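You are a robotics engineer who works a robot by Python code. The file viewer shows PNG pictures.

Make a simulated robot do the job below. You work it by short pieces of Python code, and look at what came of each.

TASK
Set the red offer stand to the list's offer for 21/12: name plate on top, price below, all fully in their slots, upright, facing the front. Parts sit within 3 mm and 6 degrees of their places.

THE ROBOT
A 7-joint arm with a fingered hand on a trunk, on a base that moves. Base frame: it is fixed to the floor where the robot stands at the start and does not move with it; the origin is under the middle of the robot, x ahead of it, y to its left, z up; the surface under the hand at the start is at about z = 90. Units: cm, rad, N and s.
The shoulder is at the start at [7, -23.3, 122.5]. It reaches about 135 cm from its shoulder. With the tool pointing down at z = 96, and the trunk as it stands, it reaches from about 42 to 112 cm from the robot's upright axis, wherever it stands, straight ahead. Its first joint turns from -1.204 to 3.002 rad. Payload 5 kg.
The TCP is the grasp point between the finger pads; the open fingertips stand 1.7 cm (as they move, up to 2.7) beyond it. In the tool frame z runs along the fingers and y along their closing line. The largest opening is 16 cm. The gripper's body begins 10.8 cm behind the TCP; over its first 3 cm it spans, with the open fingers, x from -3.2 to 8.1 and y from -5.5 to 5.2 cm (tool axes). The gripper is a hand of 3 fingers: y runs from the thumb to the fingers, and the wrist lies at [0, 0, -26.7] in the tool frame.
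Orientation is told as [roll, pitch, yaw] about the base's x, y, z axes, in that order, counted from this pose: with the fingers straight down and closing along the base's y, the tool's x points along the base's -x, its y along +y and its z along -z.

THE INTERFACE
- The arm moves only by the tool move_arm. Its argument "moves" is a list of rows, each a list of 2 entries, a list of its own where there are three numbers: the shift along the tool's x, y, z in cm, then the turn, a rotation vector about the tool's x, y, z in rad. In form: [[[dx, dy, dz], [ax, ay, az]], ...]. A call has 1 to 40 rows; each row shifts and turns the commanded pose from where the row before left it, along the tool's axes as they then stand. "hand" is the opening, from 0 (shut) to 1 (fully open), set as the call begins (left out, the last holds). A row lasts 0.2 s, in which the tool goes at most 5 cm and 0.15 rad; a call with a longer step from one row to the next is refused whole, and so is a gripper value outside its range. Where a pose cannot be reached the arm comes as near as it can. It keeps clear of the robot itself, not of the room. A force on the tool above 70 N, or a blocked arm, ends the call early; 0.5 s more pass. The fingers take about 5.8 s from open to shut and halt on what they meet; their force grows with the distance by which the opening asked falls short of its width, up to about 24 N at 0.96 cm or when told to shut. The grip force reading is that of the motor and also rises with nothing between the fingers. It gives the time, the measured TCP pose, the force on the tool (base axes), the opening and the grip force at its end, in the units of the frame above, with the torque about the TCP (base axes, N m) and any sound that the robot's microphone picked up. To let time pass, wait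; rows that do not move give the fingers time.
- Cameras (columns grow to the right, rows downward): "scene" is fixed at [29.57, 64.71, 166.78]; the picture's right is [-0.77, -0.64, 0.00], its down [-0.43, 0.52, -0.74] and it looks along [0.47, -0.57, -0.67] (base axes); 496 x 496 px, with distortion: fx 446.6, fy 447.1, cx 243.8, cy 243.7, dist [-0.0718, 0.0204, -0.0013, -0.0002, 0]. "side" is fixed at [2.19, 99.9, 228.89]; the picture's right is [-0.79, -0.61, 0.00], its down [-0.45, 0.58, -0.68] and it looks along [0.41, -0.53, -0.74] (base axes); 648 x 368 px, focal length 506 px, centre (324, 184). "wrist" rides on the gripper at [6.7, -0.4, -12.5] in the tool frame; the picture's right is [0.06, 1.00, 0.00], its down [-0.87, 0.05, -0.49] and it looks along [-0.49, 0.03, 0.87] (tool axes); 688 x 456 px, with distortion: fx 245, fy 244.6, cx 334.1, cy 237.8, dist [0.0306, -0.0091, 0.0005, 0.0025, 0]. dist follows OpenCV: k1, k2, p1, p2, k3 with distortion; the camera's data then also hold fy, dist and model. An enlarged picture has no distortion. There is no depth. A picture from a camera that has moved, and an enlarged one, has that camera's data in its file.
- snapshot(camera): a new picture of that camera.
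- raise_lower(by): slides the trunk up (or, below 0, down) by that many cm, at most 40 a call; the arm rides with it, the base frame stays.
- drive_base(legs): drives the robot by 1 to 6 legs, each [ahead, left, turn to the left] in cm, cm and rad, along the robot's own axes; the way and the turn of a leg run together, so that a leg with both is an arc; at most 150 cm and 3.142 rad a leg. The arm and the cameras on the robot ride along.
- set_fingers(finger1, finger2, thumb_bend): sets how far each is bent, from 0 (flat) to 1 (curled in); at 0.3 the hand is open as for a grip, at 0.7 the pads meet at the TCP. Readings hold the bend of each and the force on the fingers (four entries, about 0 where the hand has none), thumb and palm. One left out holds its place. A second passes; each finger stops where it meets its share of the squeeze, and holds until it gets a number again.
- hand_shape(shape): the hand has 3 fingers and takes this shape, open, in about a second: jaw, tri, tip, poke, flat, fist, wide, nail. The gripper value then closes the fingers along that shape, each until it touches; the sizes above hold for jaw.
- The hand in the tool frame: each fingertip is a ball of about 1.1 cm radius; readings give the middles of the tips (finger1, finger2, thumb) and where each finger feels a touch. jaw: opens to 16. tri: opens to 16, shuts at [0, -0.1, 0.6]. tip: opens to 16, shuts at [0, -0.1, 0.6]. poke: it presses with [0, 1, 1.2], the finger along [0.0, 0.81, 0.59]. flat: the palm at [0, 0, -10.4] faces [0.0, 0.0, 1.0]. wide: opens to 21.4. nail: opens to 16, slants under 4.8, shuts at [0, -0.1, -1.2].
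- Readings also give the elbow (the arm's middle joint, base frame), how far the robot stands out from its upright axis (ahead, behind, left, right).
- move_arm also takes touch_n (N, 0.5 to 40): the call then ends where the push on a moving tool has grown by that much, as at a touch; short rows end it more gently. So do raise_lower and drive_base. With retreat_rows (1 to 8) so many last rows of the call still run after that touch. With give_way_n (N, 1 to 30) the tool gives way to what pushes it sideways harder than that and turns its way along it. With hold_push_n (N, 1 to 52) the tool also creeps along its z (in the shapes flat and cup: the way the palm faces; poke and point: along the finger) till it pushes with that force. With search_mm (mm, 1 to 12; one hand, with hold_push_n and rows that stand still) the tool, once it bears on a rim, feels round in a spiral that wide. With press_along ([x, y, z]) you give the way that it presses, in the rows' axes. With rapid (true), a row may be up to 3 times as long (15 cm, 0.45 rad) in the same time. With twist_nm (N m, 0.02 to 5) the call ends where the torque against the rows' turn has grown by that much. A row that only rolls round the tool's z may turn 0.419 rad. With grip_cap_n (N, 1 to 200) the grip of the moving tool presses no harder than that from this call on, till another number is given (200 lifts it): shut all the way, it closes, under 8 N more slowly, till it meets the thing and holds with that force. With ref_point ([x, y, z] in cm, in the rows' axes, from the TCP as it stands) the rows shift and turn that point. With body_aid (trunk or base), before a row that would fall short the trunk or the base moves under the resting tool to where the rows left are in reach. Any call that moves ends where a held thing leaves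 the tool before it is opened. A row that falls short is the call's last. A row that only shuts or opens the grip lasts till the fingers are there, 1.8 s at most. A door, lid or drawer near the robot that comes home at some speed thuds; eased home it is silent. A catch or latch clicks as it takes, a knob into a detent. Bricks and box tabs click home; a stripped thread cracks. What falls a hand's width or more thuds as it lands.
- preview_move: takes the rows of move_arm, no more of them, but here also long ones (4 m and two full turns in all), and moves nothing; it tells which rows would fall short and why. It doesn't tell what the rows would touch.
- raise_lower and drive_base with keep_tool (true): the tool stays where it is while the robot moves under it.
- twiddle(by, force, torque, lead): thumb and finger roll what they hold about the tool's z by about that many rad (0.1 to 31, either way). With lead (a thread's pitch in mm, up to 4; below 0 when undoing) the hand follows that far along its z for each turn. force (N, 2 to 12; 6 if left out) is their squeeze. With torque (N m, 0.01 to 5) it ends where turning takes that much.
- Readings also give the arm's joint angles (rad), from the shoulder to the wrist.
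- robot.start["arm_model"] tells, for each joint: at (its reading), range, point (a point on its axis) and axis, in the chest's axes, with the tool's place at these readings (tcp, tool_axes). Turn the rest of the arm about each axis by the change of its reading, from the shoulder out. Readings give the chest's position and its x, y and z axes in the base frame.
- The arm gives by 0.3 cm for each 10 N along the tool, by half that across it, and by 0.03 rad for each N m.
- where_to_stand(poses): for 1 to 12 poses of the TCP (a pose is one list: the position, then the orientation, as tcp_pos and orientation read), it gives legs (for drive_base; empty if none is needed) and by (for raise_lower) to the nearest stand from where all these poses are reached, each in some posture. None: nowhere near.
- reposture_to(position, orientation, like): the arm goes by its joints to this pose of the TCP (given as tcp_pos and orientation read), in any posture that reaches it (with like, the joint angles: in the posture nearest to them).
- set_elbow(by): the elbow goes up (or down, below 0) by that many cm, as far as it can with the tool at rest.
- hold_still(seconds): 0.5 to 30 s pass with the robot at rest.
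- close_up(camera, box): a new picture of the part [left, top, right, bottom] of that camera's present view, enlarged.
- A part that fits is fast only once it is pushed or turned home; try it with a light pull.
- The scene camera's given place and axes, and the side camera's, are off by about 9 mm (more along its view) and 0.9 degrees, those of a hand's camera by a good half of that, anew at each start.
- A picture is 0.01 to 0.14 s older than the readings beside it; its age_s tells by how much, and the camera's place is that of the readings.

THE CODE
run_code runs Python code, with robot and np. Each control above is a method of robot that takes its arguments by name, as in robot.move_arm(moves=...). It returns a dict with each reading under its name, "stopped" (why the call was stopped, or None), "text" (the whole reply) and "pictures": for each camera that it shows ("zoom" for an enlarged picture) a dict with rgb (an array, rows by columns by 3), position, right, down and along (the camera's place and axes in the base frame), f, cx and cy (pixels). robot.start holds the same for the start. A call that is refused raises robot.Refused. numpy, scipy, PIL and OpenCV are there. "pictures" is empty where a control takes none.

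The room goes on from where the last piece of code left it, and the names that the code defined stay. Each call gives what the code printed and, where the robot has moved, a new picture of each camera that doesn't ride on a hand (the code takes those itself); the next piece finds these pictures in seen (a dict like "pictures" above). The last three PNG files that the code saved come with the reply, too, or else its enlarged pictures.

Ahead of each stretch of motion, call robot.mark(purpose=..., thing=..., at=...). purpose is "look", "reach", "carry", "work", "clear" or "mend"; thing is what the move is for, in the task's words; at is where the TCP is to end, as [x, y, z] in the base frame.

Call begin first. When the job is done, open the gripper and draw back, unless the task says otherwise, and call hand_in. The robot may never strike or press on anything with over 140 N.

Request:
begin()

```text
The code runs in /workdir/runs/start0.
time: 0.0
tcp_pos: [65.94, 2.76, 123.04]
orientation: [0.002, -0.001, 0.0]
wrist_force: [0.5, -0.1, 0.2]
wrist_torque: [-0.01, 0.01, 0.0]
opening: 16.01
grip_force: 0.0
shape: jaw
bend: [0.3, 0.3, 0.3]
finger forces: [0.0, 0.0, 0.0, 0.0, 0.0, 0.0]
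fingertips: [[1.45, 9.01, 0.7], [-1.5, 9.0, 0.7], [-0.04, -9.17, 0.47]]
joint angles: [2.307, 0.312, -1.775, 1.785, -1.461, 0.686, 1.438]
elbow: [47.77, -36.78, 158.63]
trunk travel left (down, up): [-61.5, 32.5]
robot x, y, heading: [0.06, -0.04, -0.002]
stands out: [71.7, 28.0, 28.0, 45.1]
chest position: [0.44, -0.22, 122.37]
chest axes: [[1.0, 0.0, -0.0042], [0.0, 1.0, 0.0023], [0.0042, -0.0023, 1.0]]
at 0 s; pictures: scene, side
```

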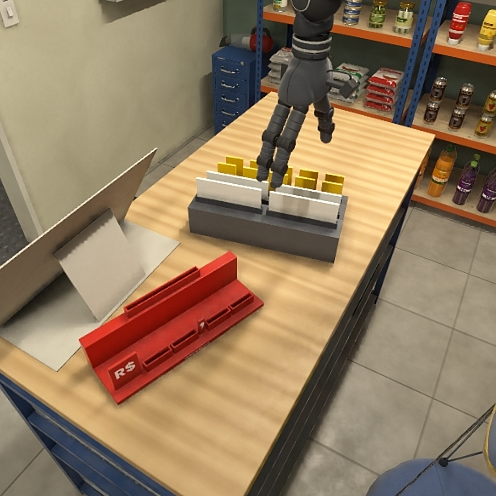

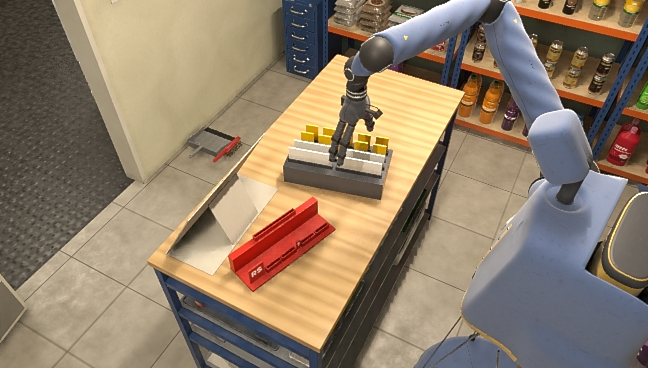

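```python
from PIL import Image
import cv2
def save(p,name,s=1):
    im=Image.fromarray(np.asarray(p['rgb'] if isinstance(p,dict) else p).astype(np.uint8))
    if s!=1: im=im.resize((int(im.width*s),int(im.height*s)),Image.LANCZOS)
    im.save(name)
print(robot.start.keys())
print(robot.start['arm_model'])
r=robot.snapshot(camera='wrist'); w0=r['pictures']['wrist']
print({k:v for k,v in w0.items() if k!='rgb'})
save(w0,'w0.png',2)
z=robot.close_up(camera='scene',box=[70,230,280,420]); z1=z['pictures']['zoom']; save(z1,'z1.png')
print({k:v for k,v in z1.items() if k!='rgb'},z1['rgb'].shape)
z=robot.close_up(camera='scene',box=[175,130,365,280]); z2=z['pictures']['zoom']; save(z2,'z2.png')
```

```text
dict_keys(['stopped', 'text', 'time', 'tcp_pos', 'orientation', 'wrist_force', 'wrist_torque', 'opening', 'grip_force', 'shape', 'bend', 'finger forces', 'fingertips', 'joint angles', 'elbow', 'trunk travel left (down, up)', 'robot x, y, heading', 'stands out', 'chest position', 'chest axes', 'pictures', 'arm_model'])
{'at': [2.3075, 0.31189, -1.775, 1.7853, -1.46067, 0.68557, 1.43833], 'range': [[-1.15192, 2.96706], [-0.40143, 2.56563], [-2.56563, 2.56563], [0.03491, 2.51327], [-1.46608, 1.46608], [-2.00713, 2.00713], [-3.00197, 3.00197]], 'point': [[6.48, -14.24, 0.11], [6.48, -23.04, 0.13], [18.31, -28.18, 10.97], [47.27, -36.67, 36.45], [58.67, 4.34, 35.16], [64.64, 3.53, 27.92], [64.68, 3.51, 22.42]], 'axis': [[0.0, -1.0, 0.0023], [0.675, -0.0017, -0.7378], [0.7022, -0.3053, 0.6431], [-0.6151, 0.1948, 0.764], [0.7625, -0.1, 0.6393], [0.132, 0.9912, -0.0025], [0.0076, -0.0035, -1.0]], 'slides': [False, False, False, False, False, False, False], 'tcp': [64.84, 3.43, 1.25], 'tool_axes': [[-1.0, 0.0, -0.0076], [0.0, 1.0, -0.0035], [0.0076, -0.0035, -1.0]]}
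{'position': array([ 59.27,   2.29, 135.57]), 'right': array([-0.0614,  0.9982,  0.0014]), 'down': array([0.869 , 0.0528, 0.492 ]), 'along': array([ 0.491 ,  0.0314, -0.8706]), 'f': 245.0, 'cx': 334.1, 'cy': 237.8, 'fy': 244.6, 'dist': array([ 0.0306, -0.0091,  0.0005,  0.0025,  0.    ]), 'model': 'radial', 'age_s': 0.044}
{'position': array([ 29.57,  64.71, 166.78]), 'right': array([-0.7708, -0.637 ,  0.    ]), 'down': array([-0.4299,  0.5203, -0.7379]), 'along': array([ 0.47  , -0.5688, -0.6749]), 'f': 1033.4, 'cx': 410.9, 'cy': 55.3, 'age_s': 0.064} (496, 496, 3)
at 0 s; pictures: w0.png, z1.png, z2.png
```

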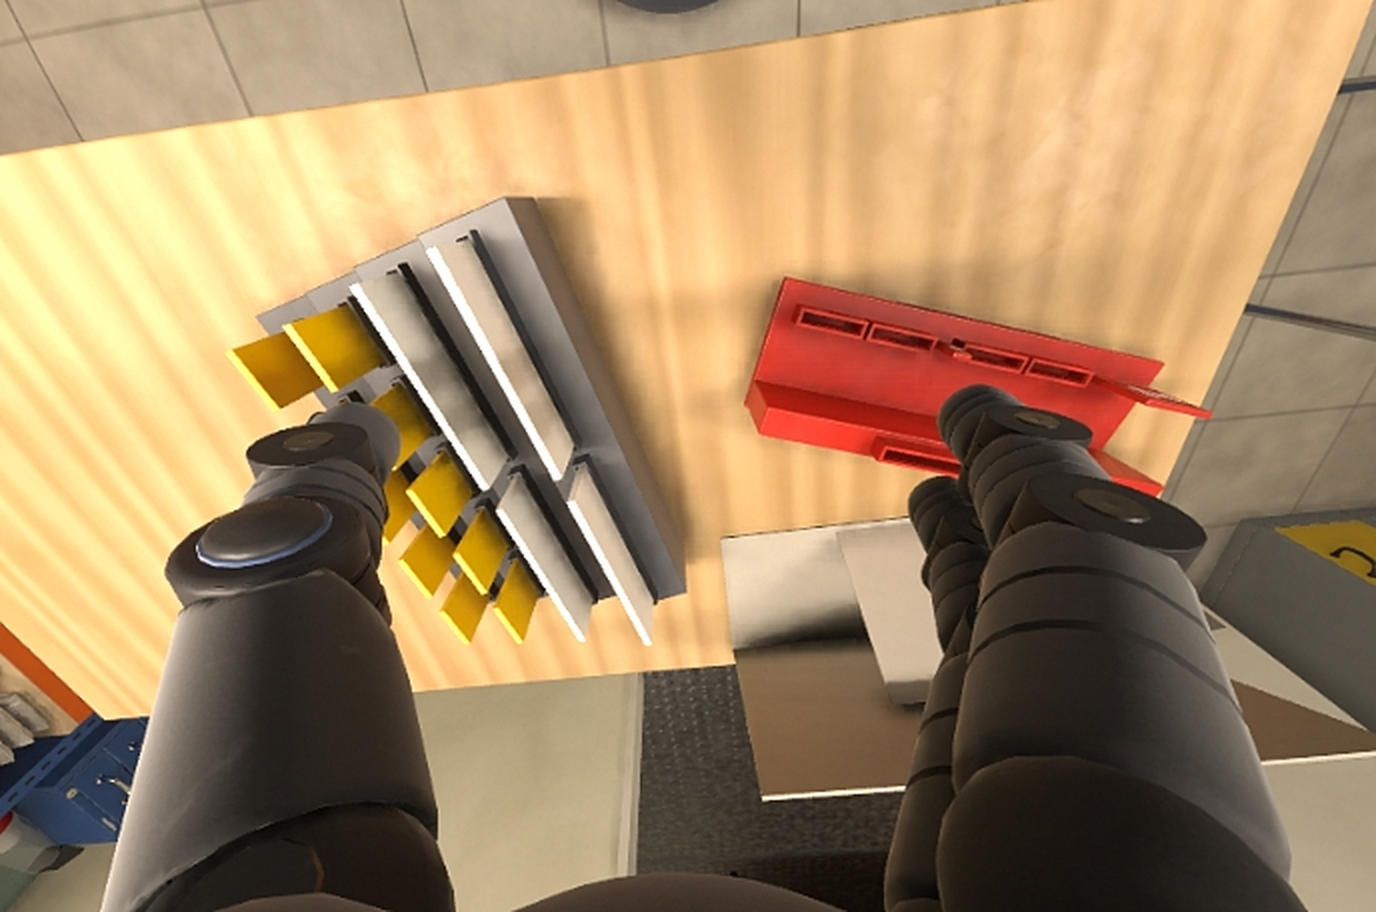

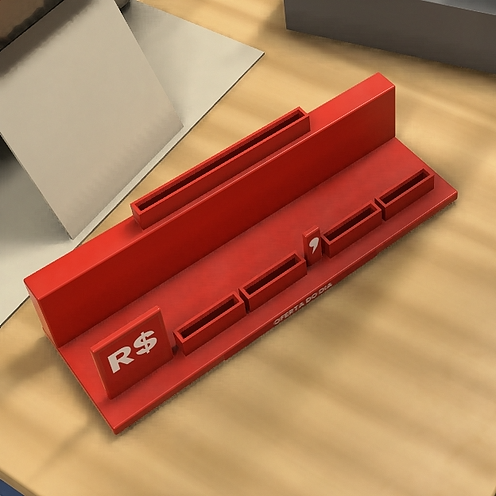

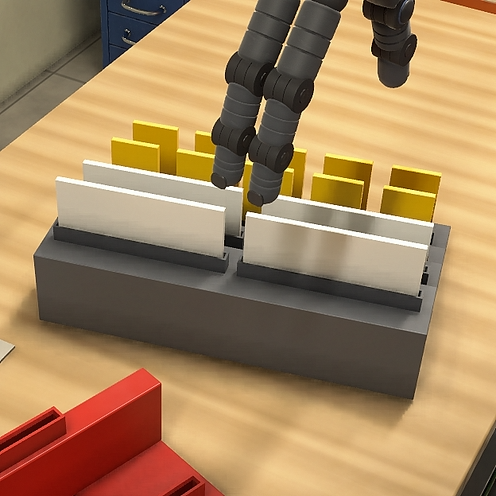

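```python
from scipy.spatial.transform import Rotation as Rot
def K(p): return np.array([[p['f'],0,p['cx']],[0,p.get('fy',p['f']),p['cy']],[0,0,1.]])
def D(p): return np.array(p.get('dist',np.zeros(5)),float)
def Rc(p): return np.array([p['right'],p['down'],p['along']],float)
def ray(p,u,v):
    x=cv2.undistortPoints(np.array([[[u,v]]],float),K(p),D(p))[0,0]
    d=Rc(p).T@np.array([x[0],x[1],1.]); return np.array(p['position'],float),d/np.linalg.norm(d)
def onz(p,u,v,z):
    o,d=ray(p,u,v); return o+d*(z-o[2])/d[2]
def proj(p,X):
    X=np.atleast_2d(np.array(X,float)); Xc=(X-np.array(p['position']))@Rc(p).T
    return cv2.projectPoints(Xc,np.zeros(3),np.zeros(3),K(p),D(p))[0][:,0]
def tri(obs):
    A=np.zeros((3,3));b=np.zeros(3);rs=[]
    for p,u,v in obs:
        o,d=ray(p,u,v);M=np.eye(3)-np.outer(d,d);A+=M;b+=M@o;rs.append((o,M))
    X=np.linalg.solve(A,b); return X,[np.linalg.norm(M@(X-o)) for o,M in rs]
np.set_printoptions(precision=3,suppress=True,linewidth=150)
sc=robot.start['pictures']['scene']; sd=robot.start['pictures']['side']
print({k:v for k,v in sd.items() if k!='rgb'})
z3=robot.close_up(camera='side',box=[140,120,340,310])['pictures']['zoom']; save(z3,'z3.png',2)
z4=robot.close_up(camera='scene',box=[0,140,240,380])['pictures']['zoom']; save(z4,'z4.png',2)
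z5=robot.close_up(camera='side',box=[270,115,410,205])['pictures']['zoom']; save(z5,'z5.png',2)
for n,(u,v) in dict(e1=(180,242),e2=(57,370),tFL=(240,500),tFR=(435,135),tBR=(271,92),rack1=(335,262),rack2=(190,233),st1=(117,403),st2=(264,303)).items(): print(n,onz(sc,u,v,90))
for n,(u,v) in dict(tBL=(148,261),tFL=(320,352),tFR=(464,92),tBR=(337,55),e1=(277,188),e2=(213,275),e3=(166,254)).items(): print(n,onz(sd,u,v,90))
print(tri([(sc,157,149),(w0,381,399)]))
print(tri([(sc,180,242),(w0,361,268)]))
print(tri([(sc,264,301),(w0,392.5,138.5)]))
```

```text
{'position': array([  2.19,  99.9 , 228.89]), 'right': array([-0.791, -0.612,  0.   ]), 'down': array([-0.451,  0.583, -0.676]), 'along': array([ 0.414, -0.534, -0.737]), 'f': 505.5, 'cx': 324.0, 'cy': 184.0, 'age_s': 0.106}
e1 [96.044  9.917 90.   ]
e2 [87.924 51.94  90.   ]
tFL [45.083 46.877 90.   ]
tFR [ 67.061 -87.119  90.   ]
tBR [133.015 -77.985  90.   ]
rack1 [61.62  -9.095 90.   ]
rack2 [96.536  5.78  90.   ]
st1 [73.297 48.674 90.   ]
st2 [67.112 12.211 90.   ]
tBL [104.731  61.484  90.   ]
tFL [41.177 51.412 90.   ]
tFR [ 64.792 -83.241  90.   ]
tBR [127.251 -71.945  90.   ]
e1 [92.654 11.471 90.   ]
e2 [84.033 52.2   90.   ]
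e3 [102.223  56.057  90.   ]
(array([ 97.753,  11.382, 116.196]), [np.float64(0.8224179064648302), np.float64(0.8224179064648292)])
(array([93.748, 10.772, 90.619]), [np.float64(1.3427726613123458), np.float64(1.3427726613123787)])
(array([65.44 , 12.793, 91.886]), [np.float64(1.0915400861495002), np.float64(1.091540086149504)])
at 0 s; pictures: z3.png, z4.png, z5.png
```

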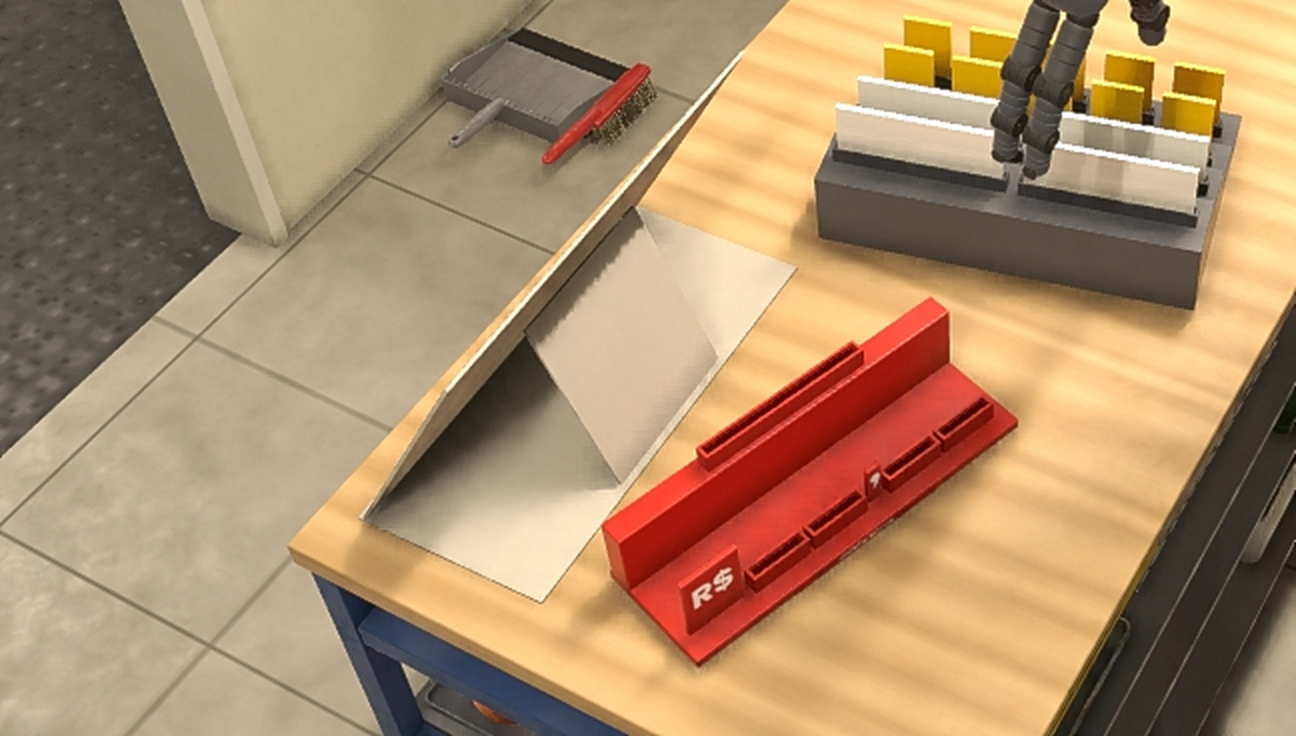

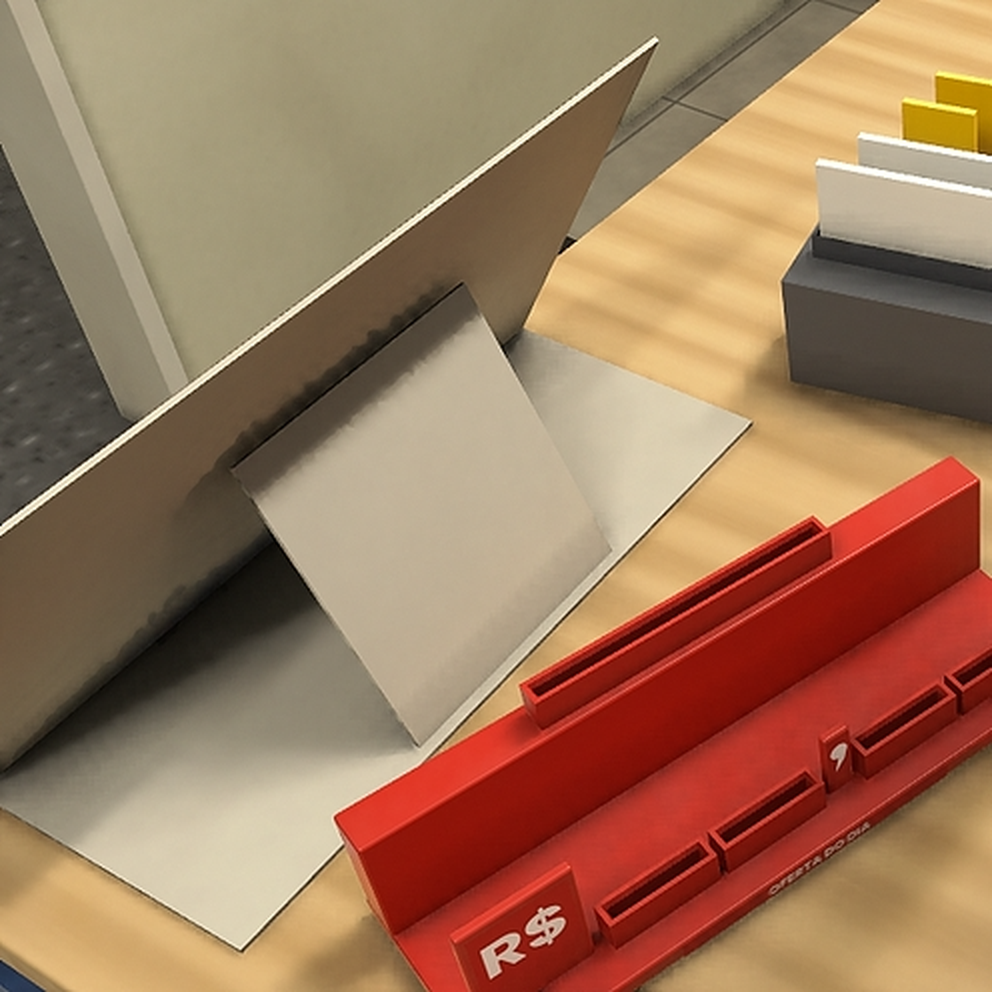

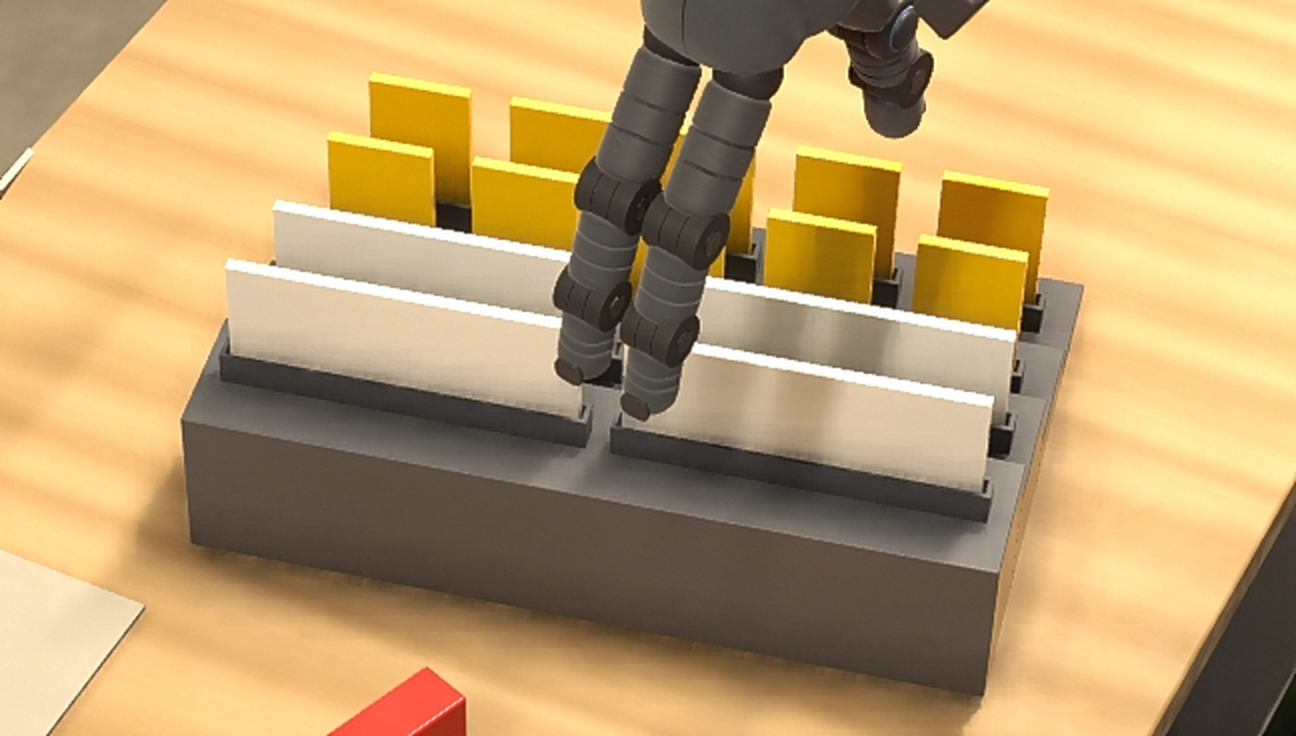

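```python
R0=np.diag([-1.,1,-1])
def Rof(o): return Rot.from_euler('xyz',o).as_matrix()@R0
def oof(R): return Rot.from_matrix(R@R0.T).as_euler('xyz')
def ori(yaw,tilt=0,roll=0): return np.array([np.radians(roll),np.radians(tilt),np.radians(yaw)])
def campose(pos,R):
    return dict(position=np.array(pos)+R@np.array([6.7,-.4,-12.5]),right=R@np.array([.0614,.9982,0]),down=R@np.array([-.869,.0535,-.4915]),along=R@np.array([-.49,.03,.871]),f=245.,fy=244.6,cx=334.1,cy=237.8,dist=w0['dist'])
def rows_from(poses):
    rows=[]
    for (p0,Ra),(p1,Rb) in zip(poses[:-1],poses[1:]):
        rows.append([list(map(float,Ra.T@(p1-p0))),list(map(float,Rot.from_matrix(Ra.T@Rb).as_rotvec()))])
    return rows
def path(W,v=4.0,w=0.13,blend=4.0,ease=True):
    # W: list of 6-vectors (pos, unwrapped rpy); corners rounded
    W=[np.array(a,float) for a in W]; pts=[W[0]]
    for i in range(1,len(W)-1):
        a,b,c=W[i-1],W[i],W[i+1]
        la=np.linalg.norm((b-a)[:3])+1e-9; lc=np.linalg.norm((c-b)[:3])+1e-9
        s=b+(a-b)*min(.45,blend/la); e=b+(c-b)*min(.45,blend/lc)
        last=pts[-1]
        pts+= [last+(s-last)*t for t in np.linspace(0,1,60)[1:]]
        pts+= [(1-t)**2*s+2*t*(1-t)*b+t*t*e for t in np.linspace(0,1,30)[1:]]
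    last=pts[-1]; pts+=[last+(W[-1]-last)*t for t in np.linspace(0,1,60)[1:]]
    pts=np.array(pts); Rs=Rot.from_euler('xyz',pts[:,3:])
    ds=np.maximum(np.linalg.norm(np.diff(pts[:,:3],axis=0),axis=1)/v,(Rs[:-1].inv()*Rs[1:]).magnitude()/w)+1e-9
    S=np.r_[0,np.cumsum(ds)]
    n=max(1,int(np.ceil(S[-1]+(1 if ease and S[-1]>1 else 0))))
    wt=np.ones(n)
    if ease and n>2: wt[0]=wt[-1]=.5
    ss=np.r_[0,np.cumsum(wt)]/wt.sum()*S[-1]
    Q=np.array([np.interp(ss,S,pts[:,k]) for k in range(6)]).T
    return [(q[:3],Rof(q[3:])) for q in Q]
cur=np.r_[robot.start['tcp_pos'],robot.start['orientation']]
board=np.array([[111.5,15,90],[103,56,90],[89.5,52.5,116],[98,11.4,116]])
for pos,o in [((112,26,128),ori(195,10)),((114,22,128),ori(200,20)),((116,22,126),ori(200,25)),((110,20,126),ori(190,20))]:
    R=Rof(o); c=campose(pos,R)
    print(pos,R[:,2],c['position'],proj(c,board).round().tolist())
    print(robot.where_to_stand(poses=[list(pos)+list(oof(R))])['text'])
    rows=rows_from(path([cur,np.r_[pos,o]]))
    print(len(rows),robot.preview_move(moves=rows)['text'])
```

```text
(112, 26, 128) [ 0.168  0.045 -0.985] [116.173  27.532 141.474] [[381.0, 194.0], [176.0, 169.0], [60.0, 306.0], [407.0, 336.0]]
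legs: [[15.0, 15.0, 0.0], [0.0, 0.0, 0.262]]
by: 20.0
28 would fall short: row 14, 15, 16, 17, 18, 19, 20, 21, 22 (row 14: the arm would meet the robot's body; short by 1.9 cm and 0.122 rad; no clear posture reaches the last pose from here; it does with the base 14.1 cm ahead and 14.1 to the left; with body_aid the robot looks for a place from which the rows are in reach)
fingertips at the last pose, as now bent (base frame): [[115.7, 17.9, 127.7], [112.8, 17.2, 127.2], [109.5, 35.1, 127.6]]
(114, 22, 128) [ 0.321  0.117 -0.94 ] [115.762  23.067 142.038] [[356.0, 230.0], [156.0, 190.0], [-16.0, 313.0], [361.0, 376.0]]
legs: [[15.0, 7.5, 0.0], [0.0, 0.0, 0.262]]
by: 10.0
28 would fall short: row 12, 13, 14, 15, 16, 17, 18, 19, 20 (row 12: the arm would meet the robot's body; short by 0.7 cm and 0.052 rad; the last pose is in reach with the trunk moved by 15.0 cm; with body_aid the robot looks for a place from which the rows are in reach)
fingertips at the last pose, as now bent (base frame): [[118.4, 14.4, 128.0], [115.8, 13.4, 126.9], [110.8, 31.0, 127.6]]
(116, 22, 126) [ 0.397  0.145 -0.906] [116.605  22.646 140.16 ] [[352.0, 256.0], [146.0, 215.0], [-60.0, 354.0], [357.0, 426.0]]
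legs: [[15.0, 15.0, 0.0], [0.0, 0.0, 0.262]]
by: 0.0
29 would fall short: row 12, 13, 14, 15, 16, 17, 18, 19, 20 (row 12: the arm would meet the robot's body; short by 0.9 cm and 0.07 rad; the last pose is in reach with the trunk moved by 10.0 cm; with body_aid the robot looks for a place from which the rows are in reach)
fingertips at the last pose, as now bent (base frame): [[120.5, 14.3, 126.1], [117.9, 13.4, 124.9], [112.9, 30.9, 125.7]]
(110, 20, 126) [ 0.337  0.059 -0.94 ] [111.921  20.745 140.038] [[356.0, 206.0], [144.0, 199.0], [-24.0, 341.0], [385.0, 345.0]]
legs: [[15.0, 15.0, 0.0]]
by: 10.0
27 would fall short: row 13, 14, 15, 16, 17, 18, 19 (row 13: the arm would meet the robot's body; short by 0.8 cm and 0.052 rad; another posture of the arm reaches the last pose; with body_aid the robot looks for a place from which the rows are in reach)
fingertips at the last pose, as now bent (base frame): [[113.0, 11.7, 126.0], [110.2, 11.2, 125.0], [108.4, 29.3, 125.7]]
at 0 s; pictures: scene, side
```

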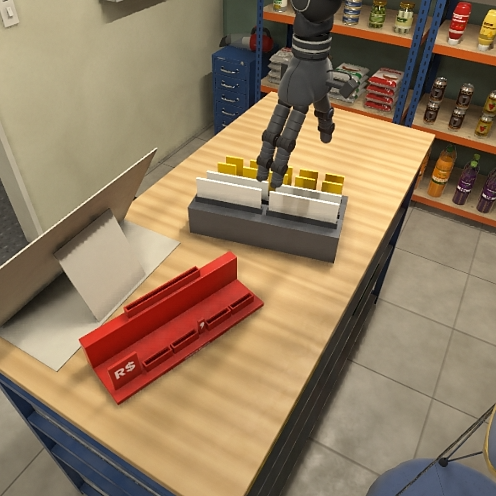

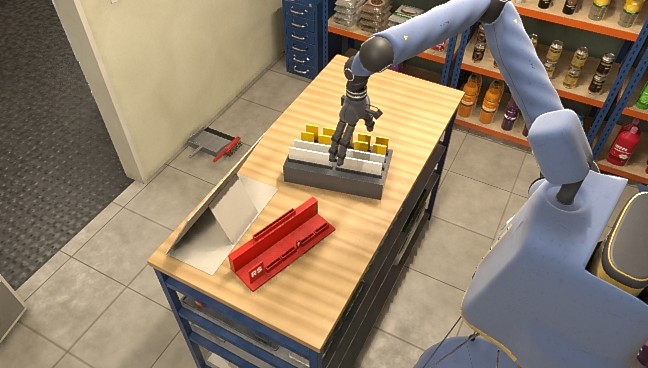

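```python
def emu(q,b):
    bx,by,bt,bz=b; Rz=Rot.from_euler('z',-bt).as_matrix()
    p=Rz@(np.array(q[:3])-[bx,by,bz]); return np.r_[p,q[3],q[4],q[5]-bt]
seq=[np.r_[113,33,130,ori(192,8)],np.r_[108,0,128,ori(170,0)],np.r_[90,-38,116,ori(113,-15)],np.r_[80,-15,115,ori(203)],np.r_[90,-2,102,ori(203)],np.r_[98,-14,97,ori(203)],np.r_[68,-24,97,ori(203)],np.r_[68,-24,115,ori(203)],np.r_[72,35,110,ori(80)],np.r_[72,35,97,ori(80)],np.r_[69,17,97,ori(80)],np.r_[80,30,104,ori(80)]]
for b in [(8,22,.17,10),(8,22,0,10),(8,22,.17,0),(10,15,0.17,10),(6,28,0.17,8)]:
    W=[cur]+[emu(q,b) for q in seq]
    P=[]
    for a,c in zip(W[:-1],W[1:]):
        for t in (0,.5): q=a+(c-a)*t; P.append((q[:3],Rof(q[3:])))
    P.append((W[-1][:3],Rof(W[-1][3:])))
    rows=rows_from(P)
    print(b,robot.preview_move(moves=rows)['text'].split('\n')[0])
```

```text
(8, 22, 0.17, 10) would fall short: row 6, 7, 15, 16, 17 (row 6: joint 3, 5 at its end (1 is at the shoulder); short by 11.0 cm and 0.262 rad; another posture of the arm reaches the last pose; with body_aid the robot looks for a place from which the rows are in reach)
(8, 22, 0, 10) would fall short: row 2, 3 (row 2: joint 3 at its end (1 is at the shoulder); short by 4.0 cm and 0.332 rad; another posture of the arm reaches the last pose; with body_aid the robot looks for a place from which the rows are in reach)
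(8, 22, 0.17, 0) would fall short: row 2, 3, 4, 5, 6, 7, 8, 14, 15, 16, 17 (row 2: joint 3, 5 at its end (1 is at the shoulder); short by 5.8 cm and 0.436 rad; another posture of the arm reaches the last pose; with body_aid the robot looks for a place from which the rows are in reach)
(10, 15, 0.17, 10) would fall short: row 6, 16 (row 6: joint 3, 5 at its end (1 is at the shoulder); short by 1.1 cm and 0.017 rad; another posture of the arm reaches the last pose; with body_aid the robot looks for a place from which the rows are in reach)
(6, 28, 0.17, 8) would fall short: row 2, 5, 6, 7, 8, 14, 15, 16, 17 (row 2: joint 3, 5 at its end (1 is at the shoulder); short by 0.4 cm and 0.017 rad; another posture of the arm reaches the last pose; with body_aid the robot looks for a place from which the rows are in reach)
at 0 s; pictures: scene, side
```

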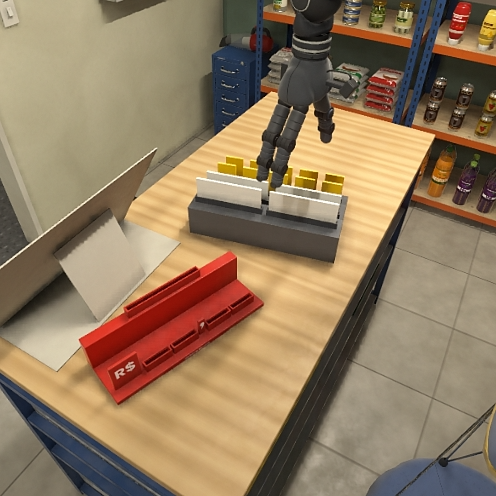

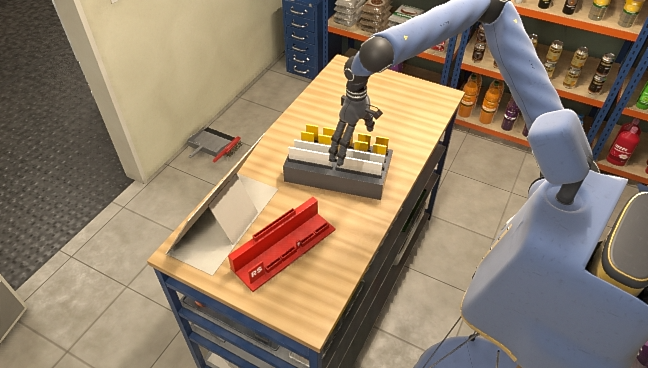

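```python
am=robot.start['arm_model']; q0=np.array(am['at']); QL=np.array(am['range']); AP=np.array(am['point']); AX=np.array(am['axis']); AX/=np.linalg.norm(AX,axis=1)[:,None]
T0=np.array(am['tcp']); TR=np.array(am['tool_axes']).T
def rodr(a,t):
    Kx=np.array([[0,-a[2],a[1]],[a[2],0,-a[0]],[-a[1],a[0],0]]); return np.eye(3)+np.sin(t)*Kx+(1-np.cos(t))*Kx@Kx
def fk(q):
    R=np.eye(3);t=np.zeros(3);ps=[];ax=[]
    for i in range(7):
        ps.append(R@AP[i]+t);ax.append(R@AX[i])
        Ri=rodr(AX[i],q[i]-q0[i]); t=t+R@(AP[i]-Ri@AP[i]); R=R@Ri
    return R@T0+t,R@TR,np.array(ps),np.array(ax)
def ik(q,p,R,it=25):
    q=q.copy();mid=QL.mean(1);hr=(QL[:,1]-QL[:,0])/2
    for k in range(it):
        t,Rr,ps,ax=fk(q)
        e=np.r_[(p-t)/30,Rot.from_matrix(R@Rr.T).as_rotvec()]
        J=np.vstack([np.cross(ax,t-ps).T/30,ax.T])
        u=(q-mid)/hr
        Wi=np.diag(np.maximum(1-u**8,0.02))
        Ji=Wi@J.T@np.linalg.inv(J@Wi@J.T+1e-4*np.eye(6))
        n=np.linalg.svd(J)[2][-1]
        dq=Ji@e+(n*np.clip(-n@(u**7/hr)*.15,-.03,.03) if k<it-4 else 0)
        q=np.clip(q+dq*min(1,.3/np.abs(dq).max()),QL[:,0],QL[:,1])
    return q,np.linalg.norm(e)
ch=np.array(robot.start['chest position'])
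seq=[np.r_[113,28,129,ori(195,12)],np.r_[105,0,126,ori(165,5)],np.r_[90,-38,116,ori(113,-5)],np.r_[80,-15,115,ori(203)],np.r_[90,-2,102,ori(203)],np.r_[98,-14,97,ori(203)],np.r_[68,-24,97,ori(203)],np.r_[68,-24,112,ori(203)],np.r_[72,35,110,ori(80)],np.r_[72,35,97,ori(80)],np.r_[69,17,97,ori(80)],np.r_[80,30,104,ori(80)]]
for b in [(0,0,0,15),(8,15,0,15),(8,22,0,18),(5,20,0,22),(10,10,0,20)]:
    q=q0.copy(); W=[cur]+[emu(s,b) for s in seq]; print(b)
    for a,c in zip(W[:-1],W[1:]):
        for t in np.linspace(0,1,9)[1:]:
            s=a+(c-a)*t; q,e=ik(q,s[:3]-ch,Rof(s[3:]),12)
        m=np.minimum(q-QL[:,0],QL[:,1]-q)
        print('  ',q.round(2),round(e,3),'margin',m.min().round(2),m.argmin()+1,'elbow',(fk(q)[2][3]+ch+[b[0],b[1],b[3]]).round())
```

```text
(0, 0, 0, 15)
   [ 1.81 -0.4  -2.57  0.06 -0.37  1.56 -1.68] 0.625 margin 0.0 2 elbow [ 57.   1. 147.]
   [ 1.98 -0.19 -2.54  0.54 -1.3   1.03 -2.18] 0.0 margin 0.02 3 elbow [ 58. -11. 157.]
   [ 2.1   0.6  -2.31  1.31 -1.25  0.61 -1.33] 0.0 margin 0.22 5 elbow [ 50. -53. 160.]
   [ 2.16  0.45 -2.22  1.72 -1.13  0.47 -2.35] 0.0 margin 0.34 5 elbow [ 51. -45. 165.]
   [ 1.89  0.18 -2.19  1.33 -1.1   0.44 -2.39] 0.0 margin 0.37 5 elbow [ 61. -30. 153.]
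   [ 1.79  0.23 -2.26  1.08 -1.09  0.49 -2.64] 0.0 margin 0.3 3 elbow [ 61. -33. 148.]
   [ 1.9   0.73 -2.15  2.01 -1.15  0.08 -2.32] 0.0 margin 0.32 5 elbow [ 49. -58. 150.]
   [ 2.16  0.72 -2.17  2.04 -1.21  0.31 -2.3 ] 0.0 margin 0.26 5 elbow [ 45. -58. 161.]
   [ 1.96 -0.28 -1.96  1.27 -1.19  0.51  0.17] 0.0 margin 0.12 2 elbow [ 56.  -4. 157.]
   [ 1.79 -0.3  -2.01  1.24 -1.15  0.36  0.17] 0.0 margin 0.11 2 elbow [ 59.  -4. 147.]
   [ 1.84  0.03 -2.03  1.68 -1.09  0.22  0.24] 0.0 margin 0.37 5 elbow [ 62. -21. 151.]
   [ 1.87 -0.25 -2.06  1.15 -1.16  0.5   0.03] 0.0 margin 0.15 2 elbow [ 59.  -6. 152.]
(8, 15, 0, 15)
   [ 2.09 -0.24 -2.52  0.71 -0.93  0.98 -2.25] 0.0 margin 0.05 3 elbow [ 63.   7. 162.]
   [ 2.16  0.23 -2.3   1.18 -1.22  0.67 -2.  ] 0.0 margin 0.25 5 elbow [ 62. -18. 166.]
   [ 2.19  0.83 -2.38  1.41 -1.32  0.54 -1.5 ] 0.0 margin 0.15 5 elbow [ 49. -48. 159.]
   [ 2.24  0.74 -2.27  1.93 -1.21  0.38 -2.46] 0.0 margin 0.25 5 elbow [ 50. -44. 163.]
   [ 1.94  0.49 -2.17  1.65 -1.12  0.29 -2.41] 0.0 margin 0.34 5 elbow [ 63. -32. 154.]
   [ 1.85  0.53 -2.23  1.39 -1.11  0.33 -2.69] 0.0 margin 0.31 7 elbow [ 63. -34. 149.]
   [ 1.96  1.07 -2.19  2.14 -1.24  0.01 -2.53] 0.0 margin 0.23 5 elbow [ 43. -56. 147.]
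   [ 2.3   1.04 -2.27  2.17 -1.33  0.26 -2.5 ] 0.0 margin 0.13 5 elbow [ 40. -55. 157.]
   [ 2.03  0.01 -1.94  1.77 -1.12  0.38  0.37] 0.0 margin 0.34 5 elbow [ 66.  -5. 161.]
   [ 1.86 -0.03 -2.03  1.74 -1.06  0.21  0.36] 0.0 margin 0.37 2 elbow [ 69.  -3. 152.]
   [ 1.88  0.28 -2.07  2.04 -1.07  0.09  0.31] 0.0 margin 0.39 5 elbow [ 68. -21. 153.]
   [ 1.94  0.06 -2.03  1.66 -1.1   0.34  0.2 ] 0.0 margin 0.37 5 elbow [ 68.  -8. 157.]
(8, 22, 0, 18)
   [ 2.1  -0.1  -2.44  0.88 -0.93  0.83 -2.27] 0.0 margin 0.12 3 elbow [ 64.   7. 166.]
   [ 2.13  0.33 -2.29  1.21 -1.22  0.6  -2.06] 0.0 margin 0.24 5 elbow [ 62. -17. 167.]
   [ 2.14  0.88 -2.38  1.31 -1.33  0.52 -1.64] 0.0 margin 0.13 5 elbow [ 48. -43. 159.]
   [ 2.22  0.84 -2.29  1.9  -1.24  0.33 -2.59] 0.0 margin 0.23 5 elbow [ 48. -41. 162.]
   [ 1.9   0.58 -2.18  1.65 -1.13  0.25 -2.51] 0.0 margin 0.34 5 elbow [ 61. -30. 154.]
   [ 1.81  0.6  -2.24  1.35 -1.09  0.31 -2.79] 0.0 margin 0.21 7 elbow [ 62. -31. 150.]
   [ 1.9   1.17 -2.18  2.06 -1.25 -0.02 -2.7 ] 0.0 margin 0.22 5 elbow [ 39. -52. 147.]
   [ 2.27  1.15 -2.29  2.11 -1.38  0.2  -2.67] 0.0 margin 0.09 5 elbow [ 36. -51. 155.]
   [ 1.99  0.12 -1.97  1.88 -1.12  0.3   0.34] 0.0 margin 0.34 5 elbow [ 67.  -5. 162.]
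   [ 1.82  0.09 -2.06  1.83 -1.06  0.13  0.32] 0.0 margin 0.41 5 elbow [ 70.  -3. 153.]
   [ 1.83  0.41 -2.1   2.09 -1.09  0.02  0.22] 0.0 margin 0.38 5 elbow [ 66. -21. 153.]
   [ 1.9   0.17 -2.05  1.74 -1.1   0.26  0.15] 0.0 margin 0.36 5 elbow [ 68.  -8. 157.]
(5, 20, 0, 22)
   [ 1.99 -0.18 -2.5   0.7  -0.94  0.88 -2.32] 0.0 margin 0.07 3 elbow [ 63.   9. 164.]
   [ 2.04  0.28 -2.28  1.1  -1.22  0.59 -2.09] 0.0 margin 0.25 5 elbow [ 62. -16. 168.]
   [ 2.04  0.83 -2.33  1.25 -1.3   0.51 -1.62] 0.0 margin 0.17 5 elbow [ 49. -43. 160.]
   [ 2.12  0.8  -2.26  1.83 -1.2   0.29 -2.58] 0.0 margin 0.26 5 elbow [ 48. -41. 164.]
   [ 1.83  0.52 -2.17  1.54 -1.11  0.24 -2.54] 0.0 margin 0.36 5 elbow [ 61. -29. 155.]
   [ 1.74  0.53 -2.24  1.23 -1.06  0.33 -2.81] 0.0 margin 0.2 7 elbow [ 62. -29. 151.]
   [ 1.8   1.1  -2.16  1.99 -1.18 -0.05 -2.69] 0.0 margin 0.28 5 elbow [ 40. -52. 149.]
   [ 2.13  1.1  -2.23  2.06 -1.32  0.15 -2.65] 0.0 margin 0.14 5 elbow [ 37. -52. 158.]
   [ 1.91  0.08 -1.97  1.77 -1.14  0.26  0.28] 0.0 margin 0.33 5 elbow [ 65.  -4. 162.]
   [ 1.75  0.05 -2.06  1.71 -1.07  0.12  0.25] 0.0 margin 0.4 5 elbow [ 68.  -3. 153.]
   [ 1.76  0.37 -2.09  1.97 -1.09 -0.01  0.16] 0.0 margin 0.38 5 elbow [ 65. -21. 153.]
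   [ 1.83  0.13 -2.05  1.62 -1.11  0.23  0.09] 0.0 margin 0.35 5 elbow [ 67.  -7. 157.]
(10, 10, 0, 20)
   [ 2.06 -0.26 -2.47  0.77 -0.9   0.89 -2.16] 0.0 margin 0.1 3 elbow [ 66.   4. 165.]
   [ 2.11  0.23 -2.23  1.26 -1.19  0.58 -1.89] 0.0 margin 0.27 5 elbow [ 66. -23. 169.]
   [ 2.13  0.87 -2.3   1.55 -1.28  0.44 -1.37] 0.0 margin 0.19 5 elbow [ 51. -54. 161.]
   [ 2.15  0.71 -2.21  1.99 -1.18  0.3  -2.34] 0.0 margin 0.29 5 elbow [ 55. -48. 165.]
   [ 1.86  0.44 -2.14  1.68 -1.1   0.22 -2.33] 0.0 margin 0.36 5 elbow [ 68. -34. 156.]
   [ 1.78  0.51 -2.18  1.43 -1.09  0.25 -2.61] 0.0 margin 0.38 5 elbow [ 67. -38. 151.]
   [ 1.82  1.   -2.15  2.18 -1.19 -0.09 -2.42] 0.0 margin 0.27 5 elbow [ 49. -59. 149.]
   [ 2.15  1.   -2.2   2.25 -1.29  0.17 -2.37] 0.0 margin 0.18 5 elbow [ 46. -59. 159.]
   [ 1.94 -0.08 -1.93  1.72 -1.13  0.31  0.41] 0.0 margin 0.32 2 elbow [ 69.  -5. 162.]
   [ 1.77 -0.12 -2.02  1.67 -1.08  0.16  0.38] 0.0 margin 0.29 2 elbow [ 72.  -3. 152.]
   [ 1.79  0.19 -2.06  2.   -1.07  0.02  0.37] 0.0 margin 0.39 5 elbow [ 72. -20. 153.]
   [ 1.86 -0.02 -2.02  1.61 -1.1   0.28  0.24] 0.0 margin 0.36 5 elbow [ 71.  -8. 157.]
at 0 s; pictures: none, as the robot has not moved
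```

```python
b=(9,17,0,16)
L1=np.r_[104,28,134,ori(190,3)]
c=campose(L1[:3],Rof(L1[3:])); print(c['position'],proj(c,board).round().tolist())
rows=rows_from(path([cur,emu(L1,b)])); print(len(rows),robot.preview_move(moves=rows)['text'])
seq2=[L1]+seq[1:]
W=[cur]+[emu(q,b) for q in seq2]
P=[]
for a,c in zip(W[:-1],W[1:]):
    for t in (0,.33,.67): q=a+(c-a)*t; P.append((q[:3],Rof(q[3:])))
P.append((W[-1][:3],Rof(W[-1][3:])))
print(robot.preview_move(moves=rows_from(P))['text'].split('\n')[0])
```

```text
[109.875  29.442 146.834] [[402.0, 125.0], [200.0, 118.0], [135.0, 232.0], [439.0, 240.0]]
27 every row is in reach
fingertips at the last pose, as now bent (base frame): [[97.9, 2.6, 117.5], [95.0, 2.1, 117.4], [93.3, 20.3, 117.6]]
every row is in reach
at 0 s; pictures: scene, side
```

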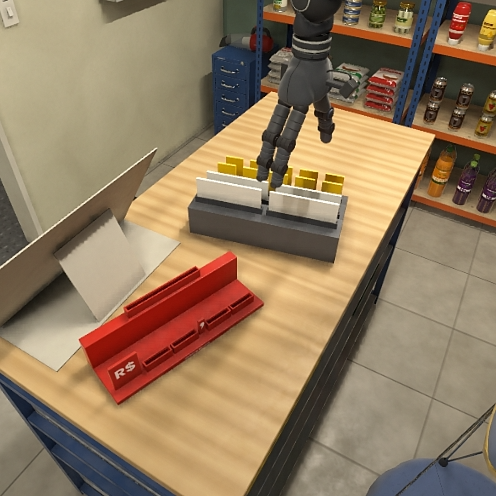

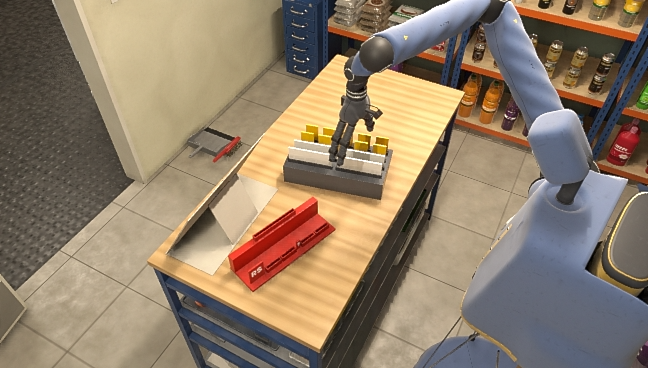

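```python
def zoom(cam,box): return robot.close_up(camera=cam,box=[int(round(x)) for x in box])['pictures']['zoom']
def snap(cam='wrist'): return robot.snapshot(camera=cam)['pictures'][cam]
V={}
V['w0']=w0; V['w0_stand']=zoom('wrist',[365,110,615,275]); V['w0_rack']=zoom('wrist',[60,90,420,330]); V['w0_slots']=zoom('wrist',[385,125,565,245])
V['w0_rack2']=zoom('wrist',[100,95,300,228])
RD={'w0':robot.start}
def brief(r):
    print('t',r['time'],'stop',r['stopped'],'pos',r['tcp_pos'],'ori',np.degrees(r['orientation']).round(2),'F',r['wrist_force'],'T',r['wrist_torque'],'open',r['opening'],'grip',r['grip_force'])
def meas(r,like=None):
    q=np.r_[r['tcp_pos'],r['orientation']].astype(float)
    if like is not None: q[5]+=2*np.pi*np.round((like[5]-q[5])/(2*np.pi))
    return q
robot.mark(purpose='look',thing='the list',at=list(map(float,L1[:3])))
r=robot.raise_lower(by=16); brief(r)
r=robot.drive_base(legs=[[9,17,0]]); print(r['text'])
V['w1']=snap(); RD['w1']=r; save(V['w1'],'w1.png',2)
```

```text
t 2.5 stop None pos [65.88, 2.83, 139.07] ori [0.11 0.   0.  ] F [-0.5, -0.7, 0.8] T [-0.03, -0.03, -0.05] open 16.01 grip 0.1
time: 4.8
tcp_pos: [74.93, 19.83, 139.08]
orientation: [0.002, 0.0, -0.001]
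wrist_force: [-0.2, 0.0, 0.3]
wrist_torque: [0.01, 0.0, 0.02]
opening: 16.02
grip_force: 0.0
shape: jaw
bend: [0.3, 0.3, 0.3]
finger forces: [0.0, 0.0, 0.1, 0.1, 0.0, 0.0]
fingertips: [[1.46, 9.04, 0.62], [-1.51, 9.02, 0.54], [-0.04, -9.17, 0.47]]
joint angles: [2.307, 0.314, -1.773, 1.787, -1.461, 0.686, 1.438]
elbow: [56.97, -20.18, 174.71]
trunk travel left (down, up): [-77.5, 16.5]
robot x, y, heading: [8.86, 16.84, -0.004]
stands out: [71.7, 28.0, 28.0, 45.2]
chest position: [9.61, 16.78, 138.3]
chest axes: [[1.0, -0.0022, -0.0043], [0.0022, 1.0, 0.002], [0.0043, -0.002, 1.0]]
at 5 s; pictures: scene, side, w1.png
```

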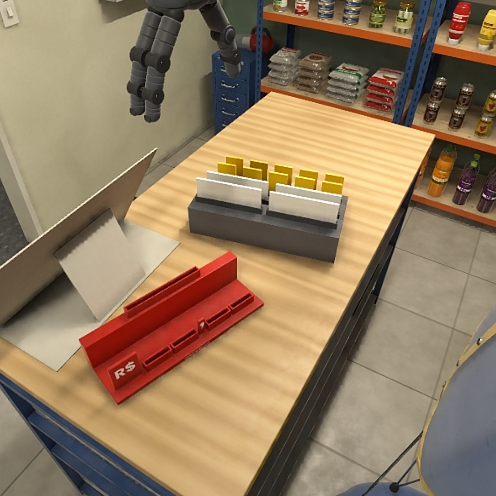

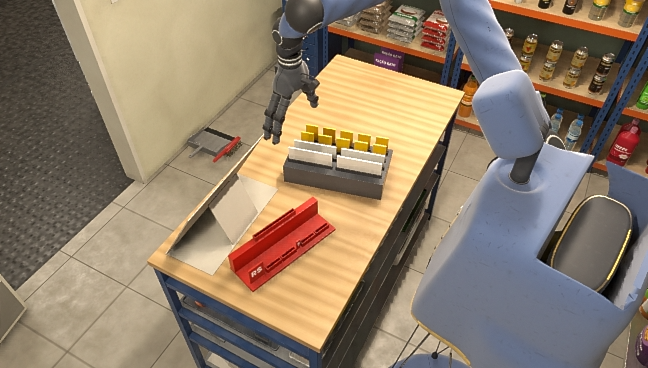

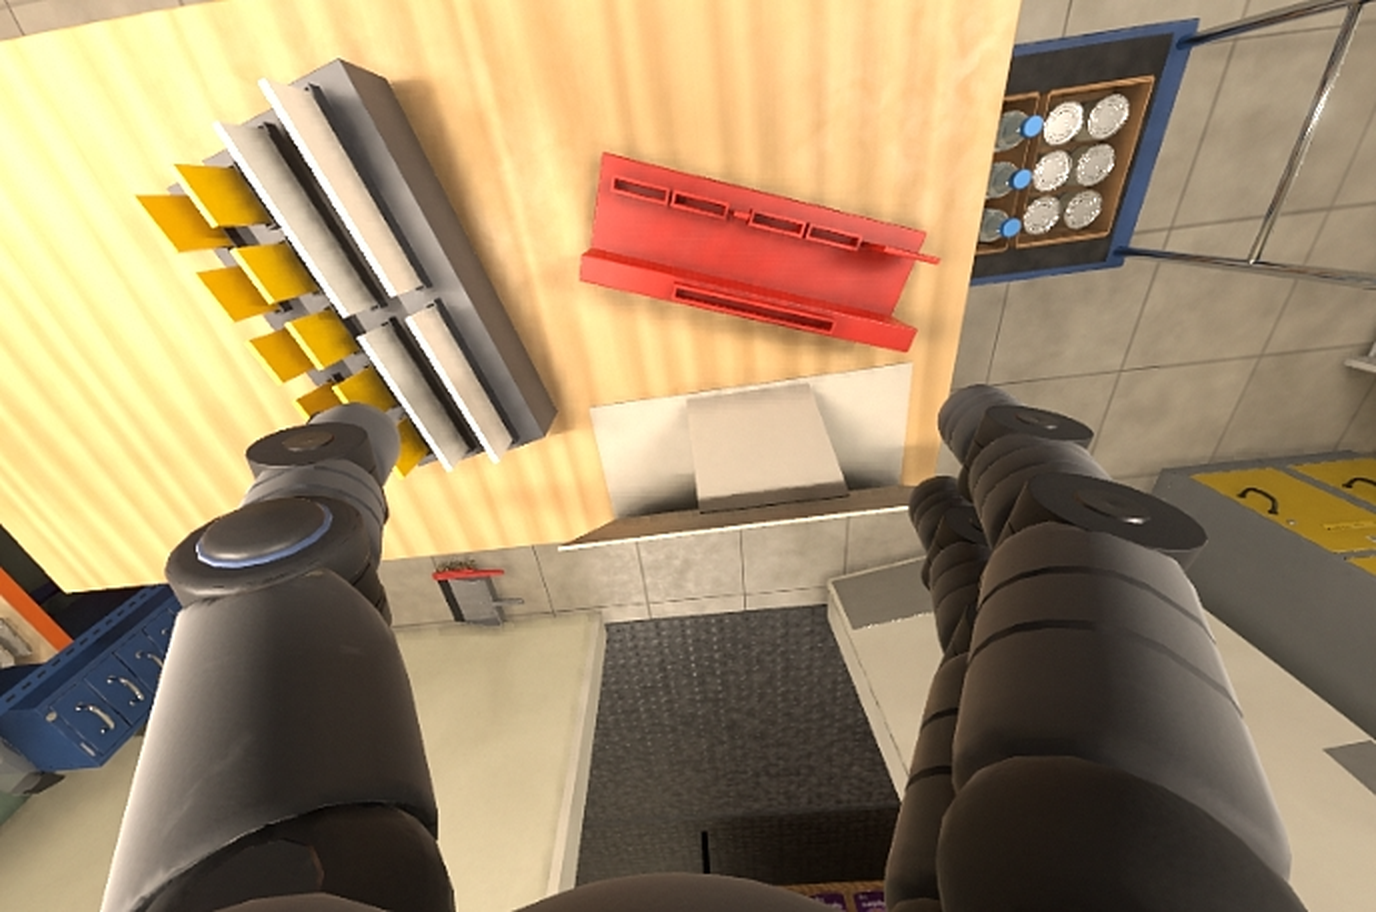

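```python
V['w1_stand']=zoom('wrist',[282,60,478,190]); V['w1_rack']=zoom('wrist',[0,20,340,245])
V['sc_rack']=zoom('scene',[183,130,353,300]); V['sc_stand']=z1; V['sd_rack']=zoom('side',[272,120,408,200]); V['sd_stand']=zoom('side',[195,192,375,296])
V['sc']=snap('scene'); V['sd']=snap('side')
cur=meas(r)
def go(*Wp,v=4.0,w=0.13,blend=4.0,extra=0,check=True,**kw):
    global cur,last
    P=path([cur]+list(Wp),v,w,blend); rows=rows_from(P)+[[[0,0,0],[0,0,0]]]*extra
    assert len(rows)<=40,len(rows)
    if check:
        t=robot.preview_move(moves=rows)['text']
        assert t.startswith('every row'),t
    r=robot.move_arm(moves=rows,**kw); last=r
    tgt=np.array(Wp[-1],float)
    cur=tgt if not r['stopped'] else meas(r,tgt)
    brief(r); e=meas(r,tgt)-tgt; print('   err',e[:3],np.degrees(e[3:]),len(rows),'rows')
    return r
r=go(L1)
V['w2']=snap(); RD['w2']=r; save(V['w2'],'w2.png',2); print(r['text'])
```

```text
t 11.2 stop None pos [103.8, 28.02, 134.05] ori [   0.      2.69 -170.11] F [-0.7, 0.1, 0.7] T [0.0, 0.0, 0.0] open 16.02 grip 0.1
   err [-0.2   0.02  0.05] [ 0.    -0.307 -0.111] 27 rows
time: 11.2
tcp_pos: [103.8, 28.02, 134.05]
orientation: [0.0, 0.047, -2.969]
wrist_force: [-0.7, 0.1, 0.7]
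wrist_torque: [0.0, 0.0, 0.0]
opening: 16.02
grip_force: 0.1
shape: jaw
bend: [0.3, 0.3, 0.3]
finger forces: [0.0, 0.1, 0.0, 0.0, 0.1, 0.1]
fingertips: [[1.46, 9.04, 0.62], [-1.51, 9.02, 0.54], [-0.04, -9.17, 0.47]]
joint angles: [2.238, -0.169, -2.412, 0.956, -1.114, 1.026, -2.211]
elbow: [60.81, 5.77, 170.26]
joints allow a turn about the tool's z of: [5.411, -1.047]
trunk travel left (down, up): [-77.5, 16.5]
robot x, y, heading: [8.85, 16.82, -0.004]
stands out: [103.1, 28.0, 28.0, 31.4]
chest position: [9.68, 16.88, 138.44]
chest axes: [[1.0, -0.0023, -0.0053], [0.0023, 1.0, 0.0009], [0.0053, -0.0009, 1.0]]
at 11 s; pictures: scene, side, w2.png
```

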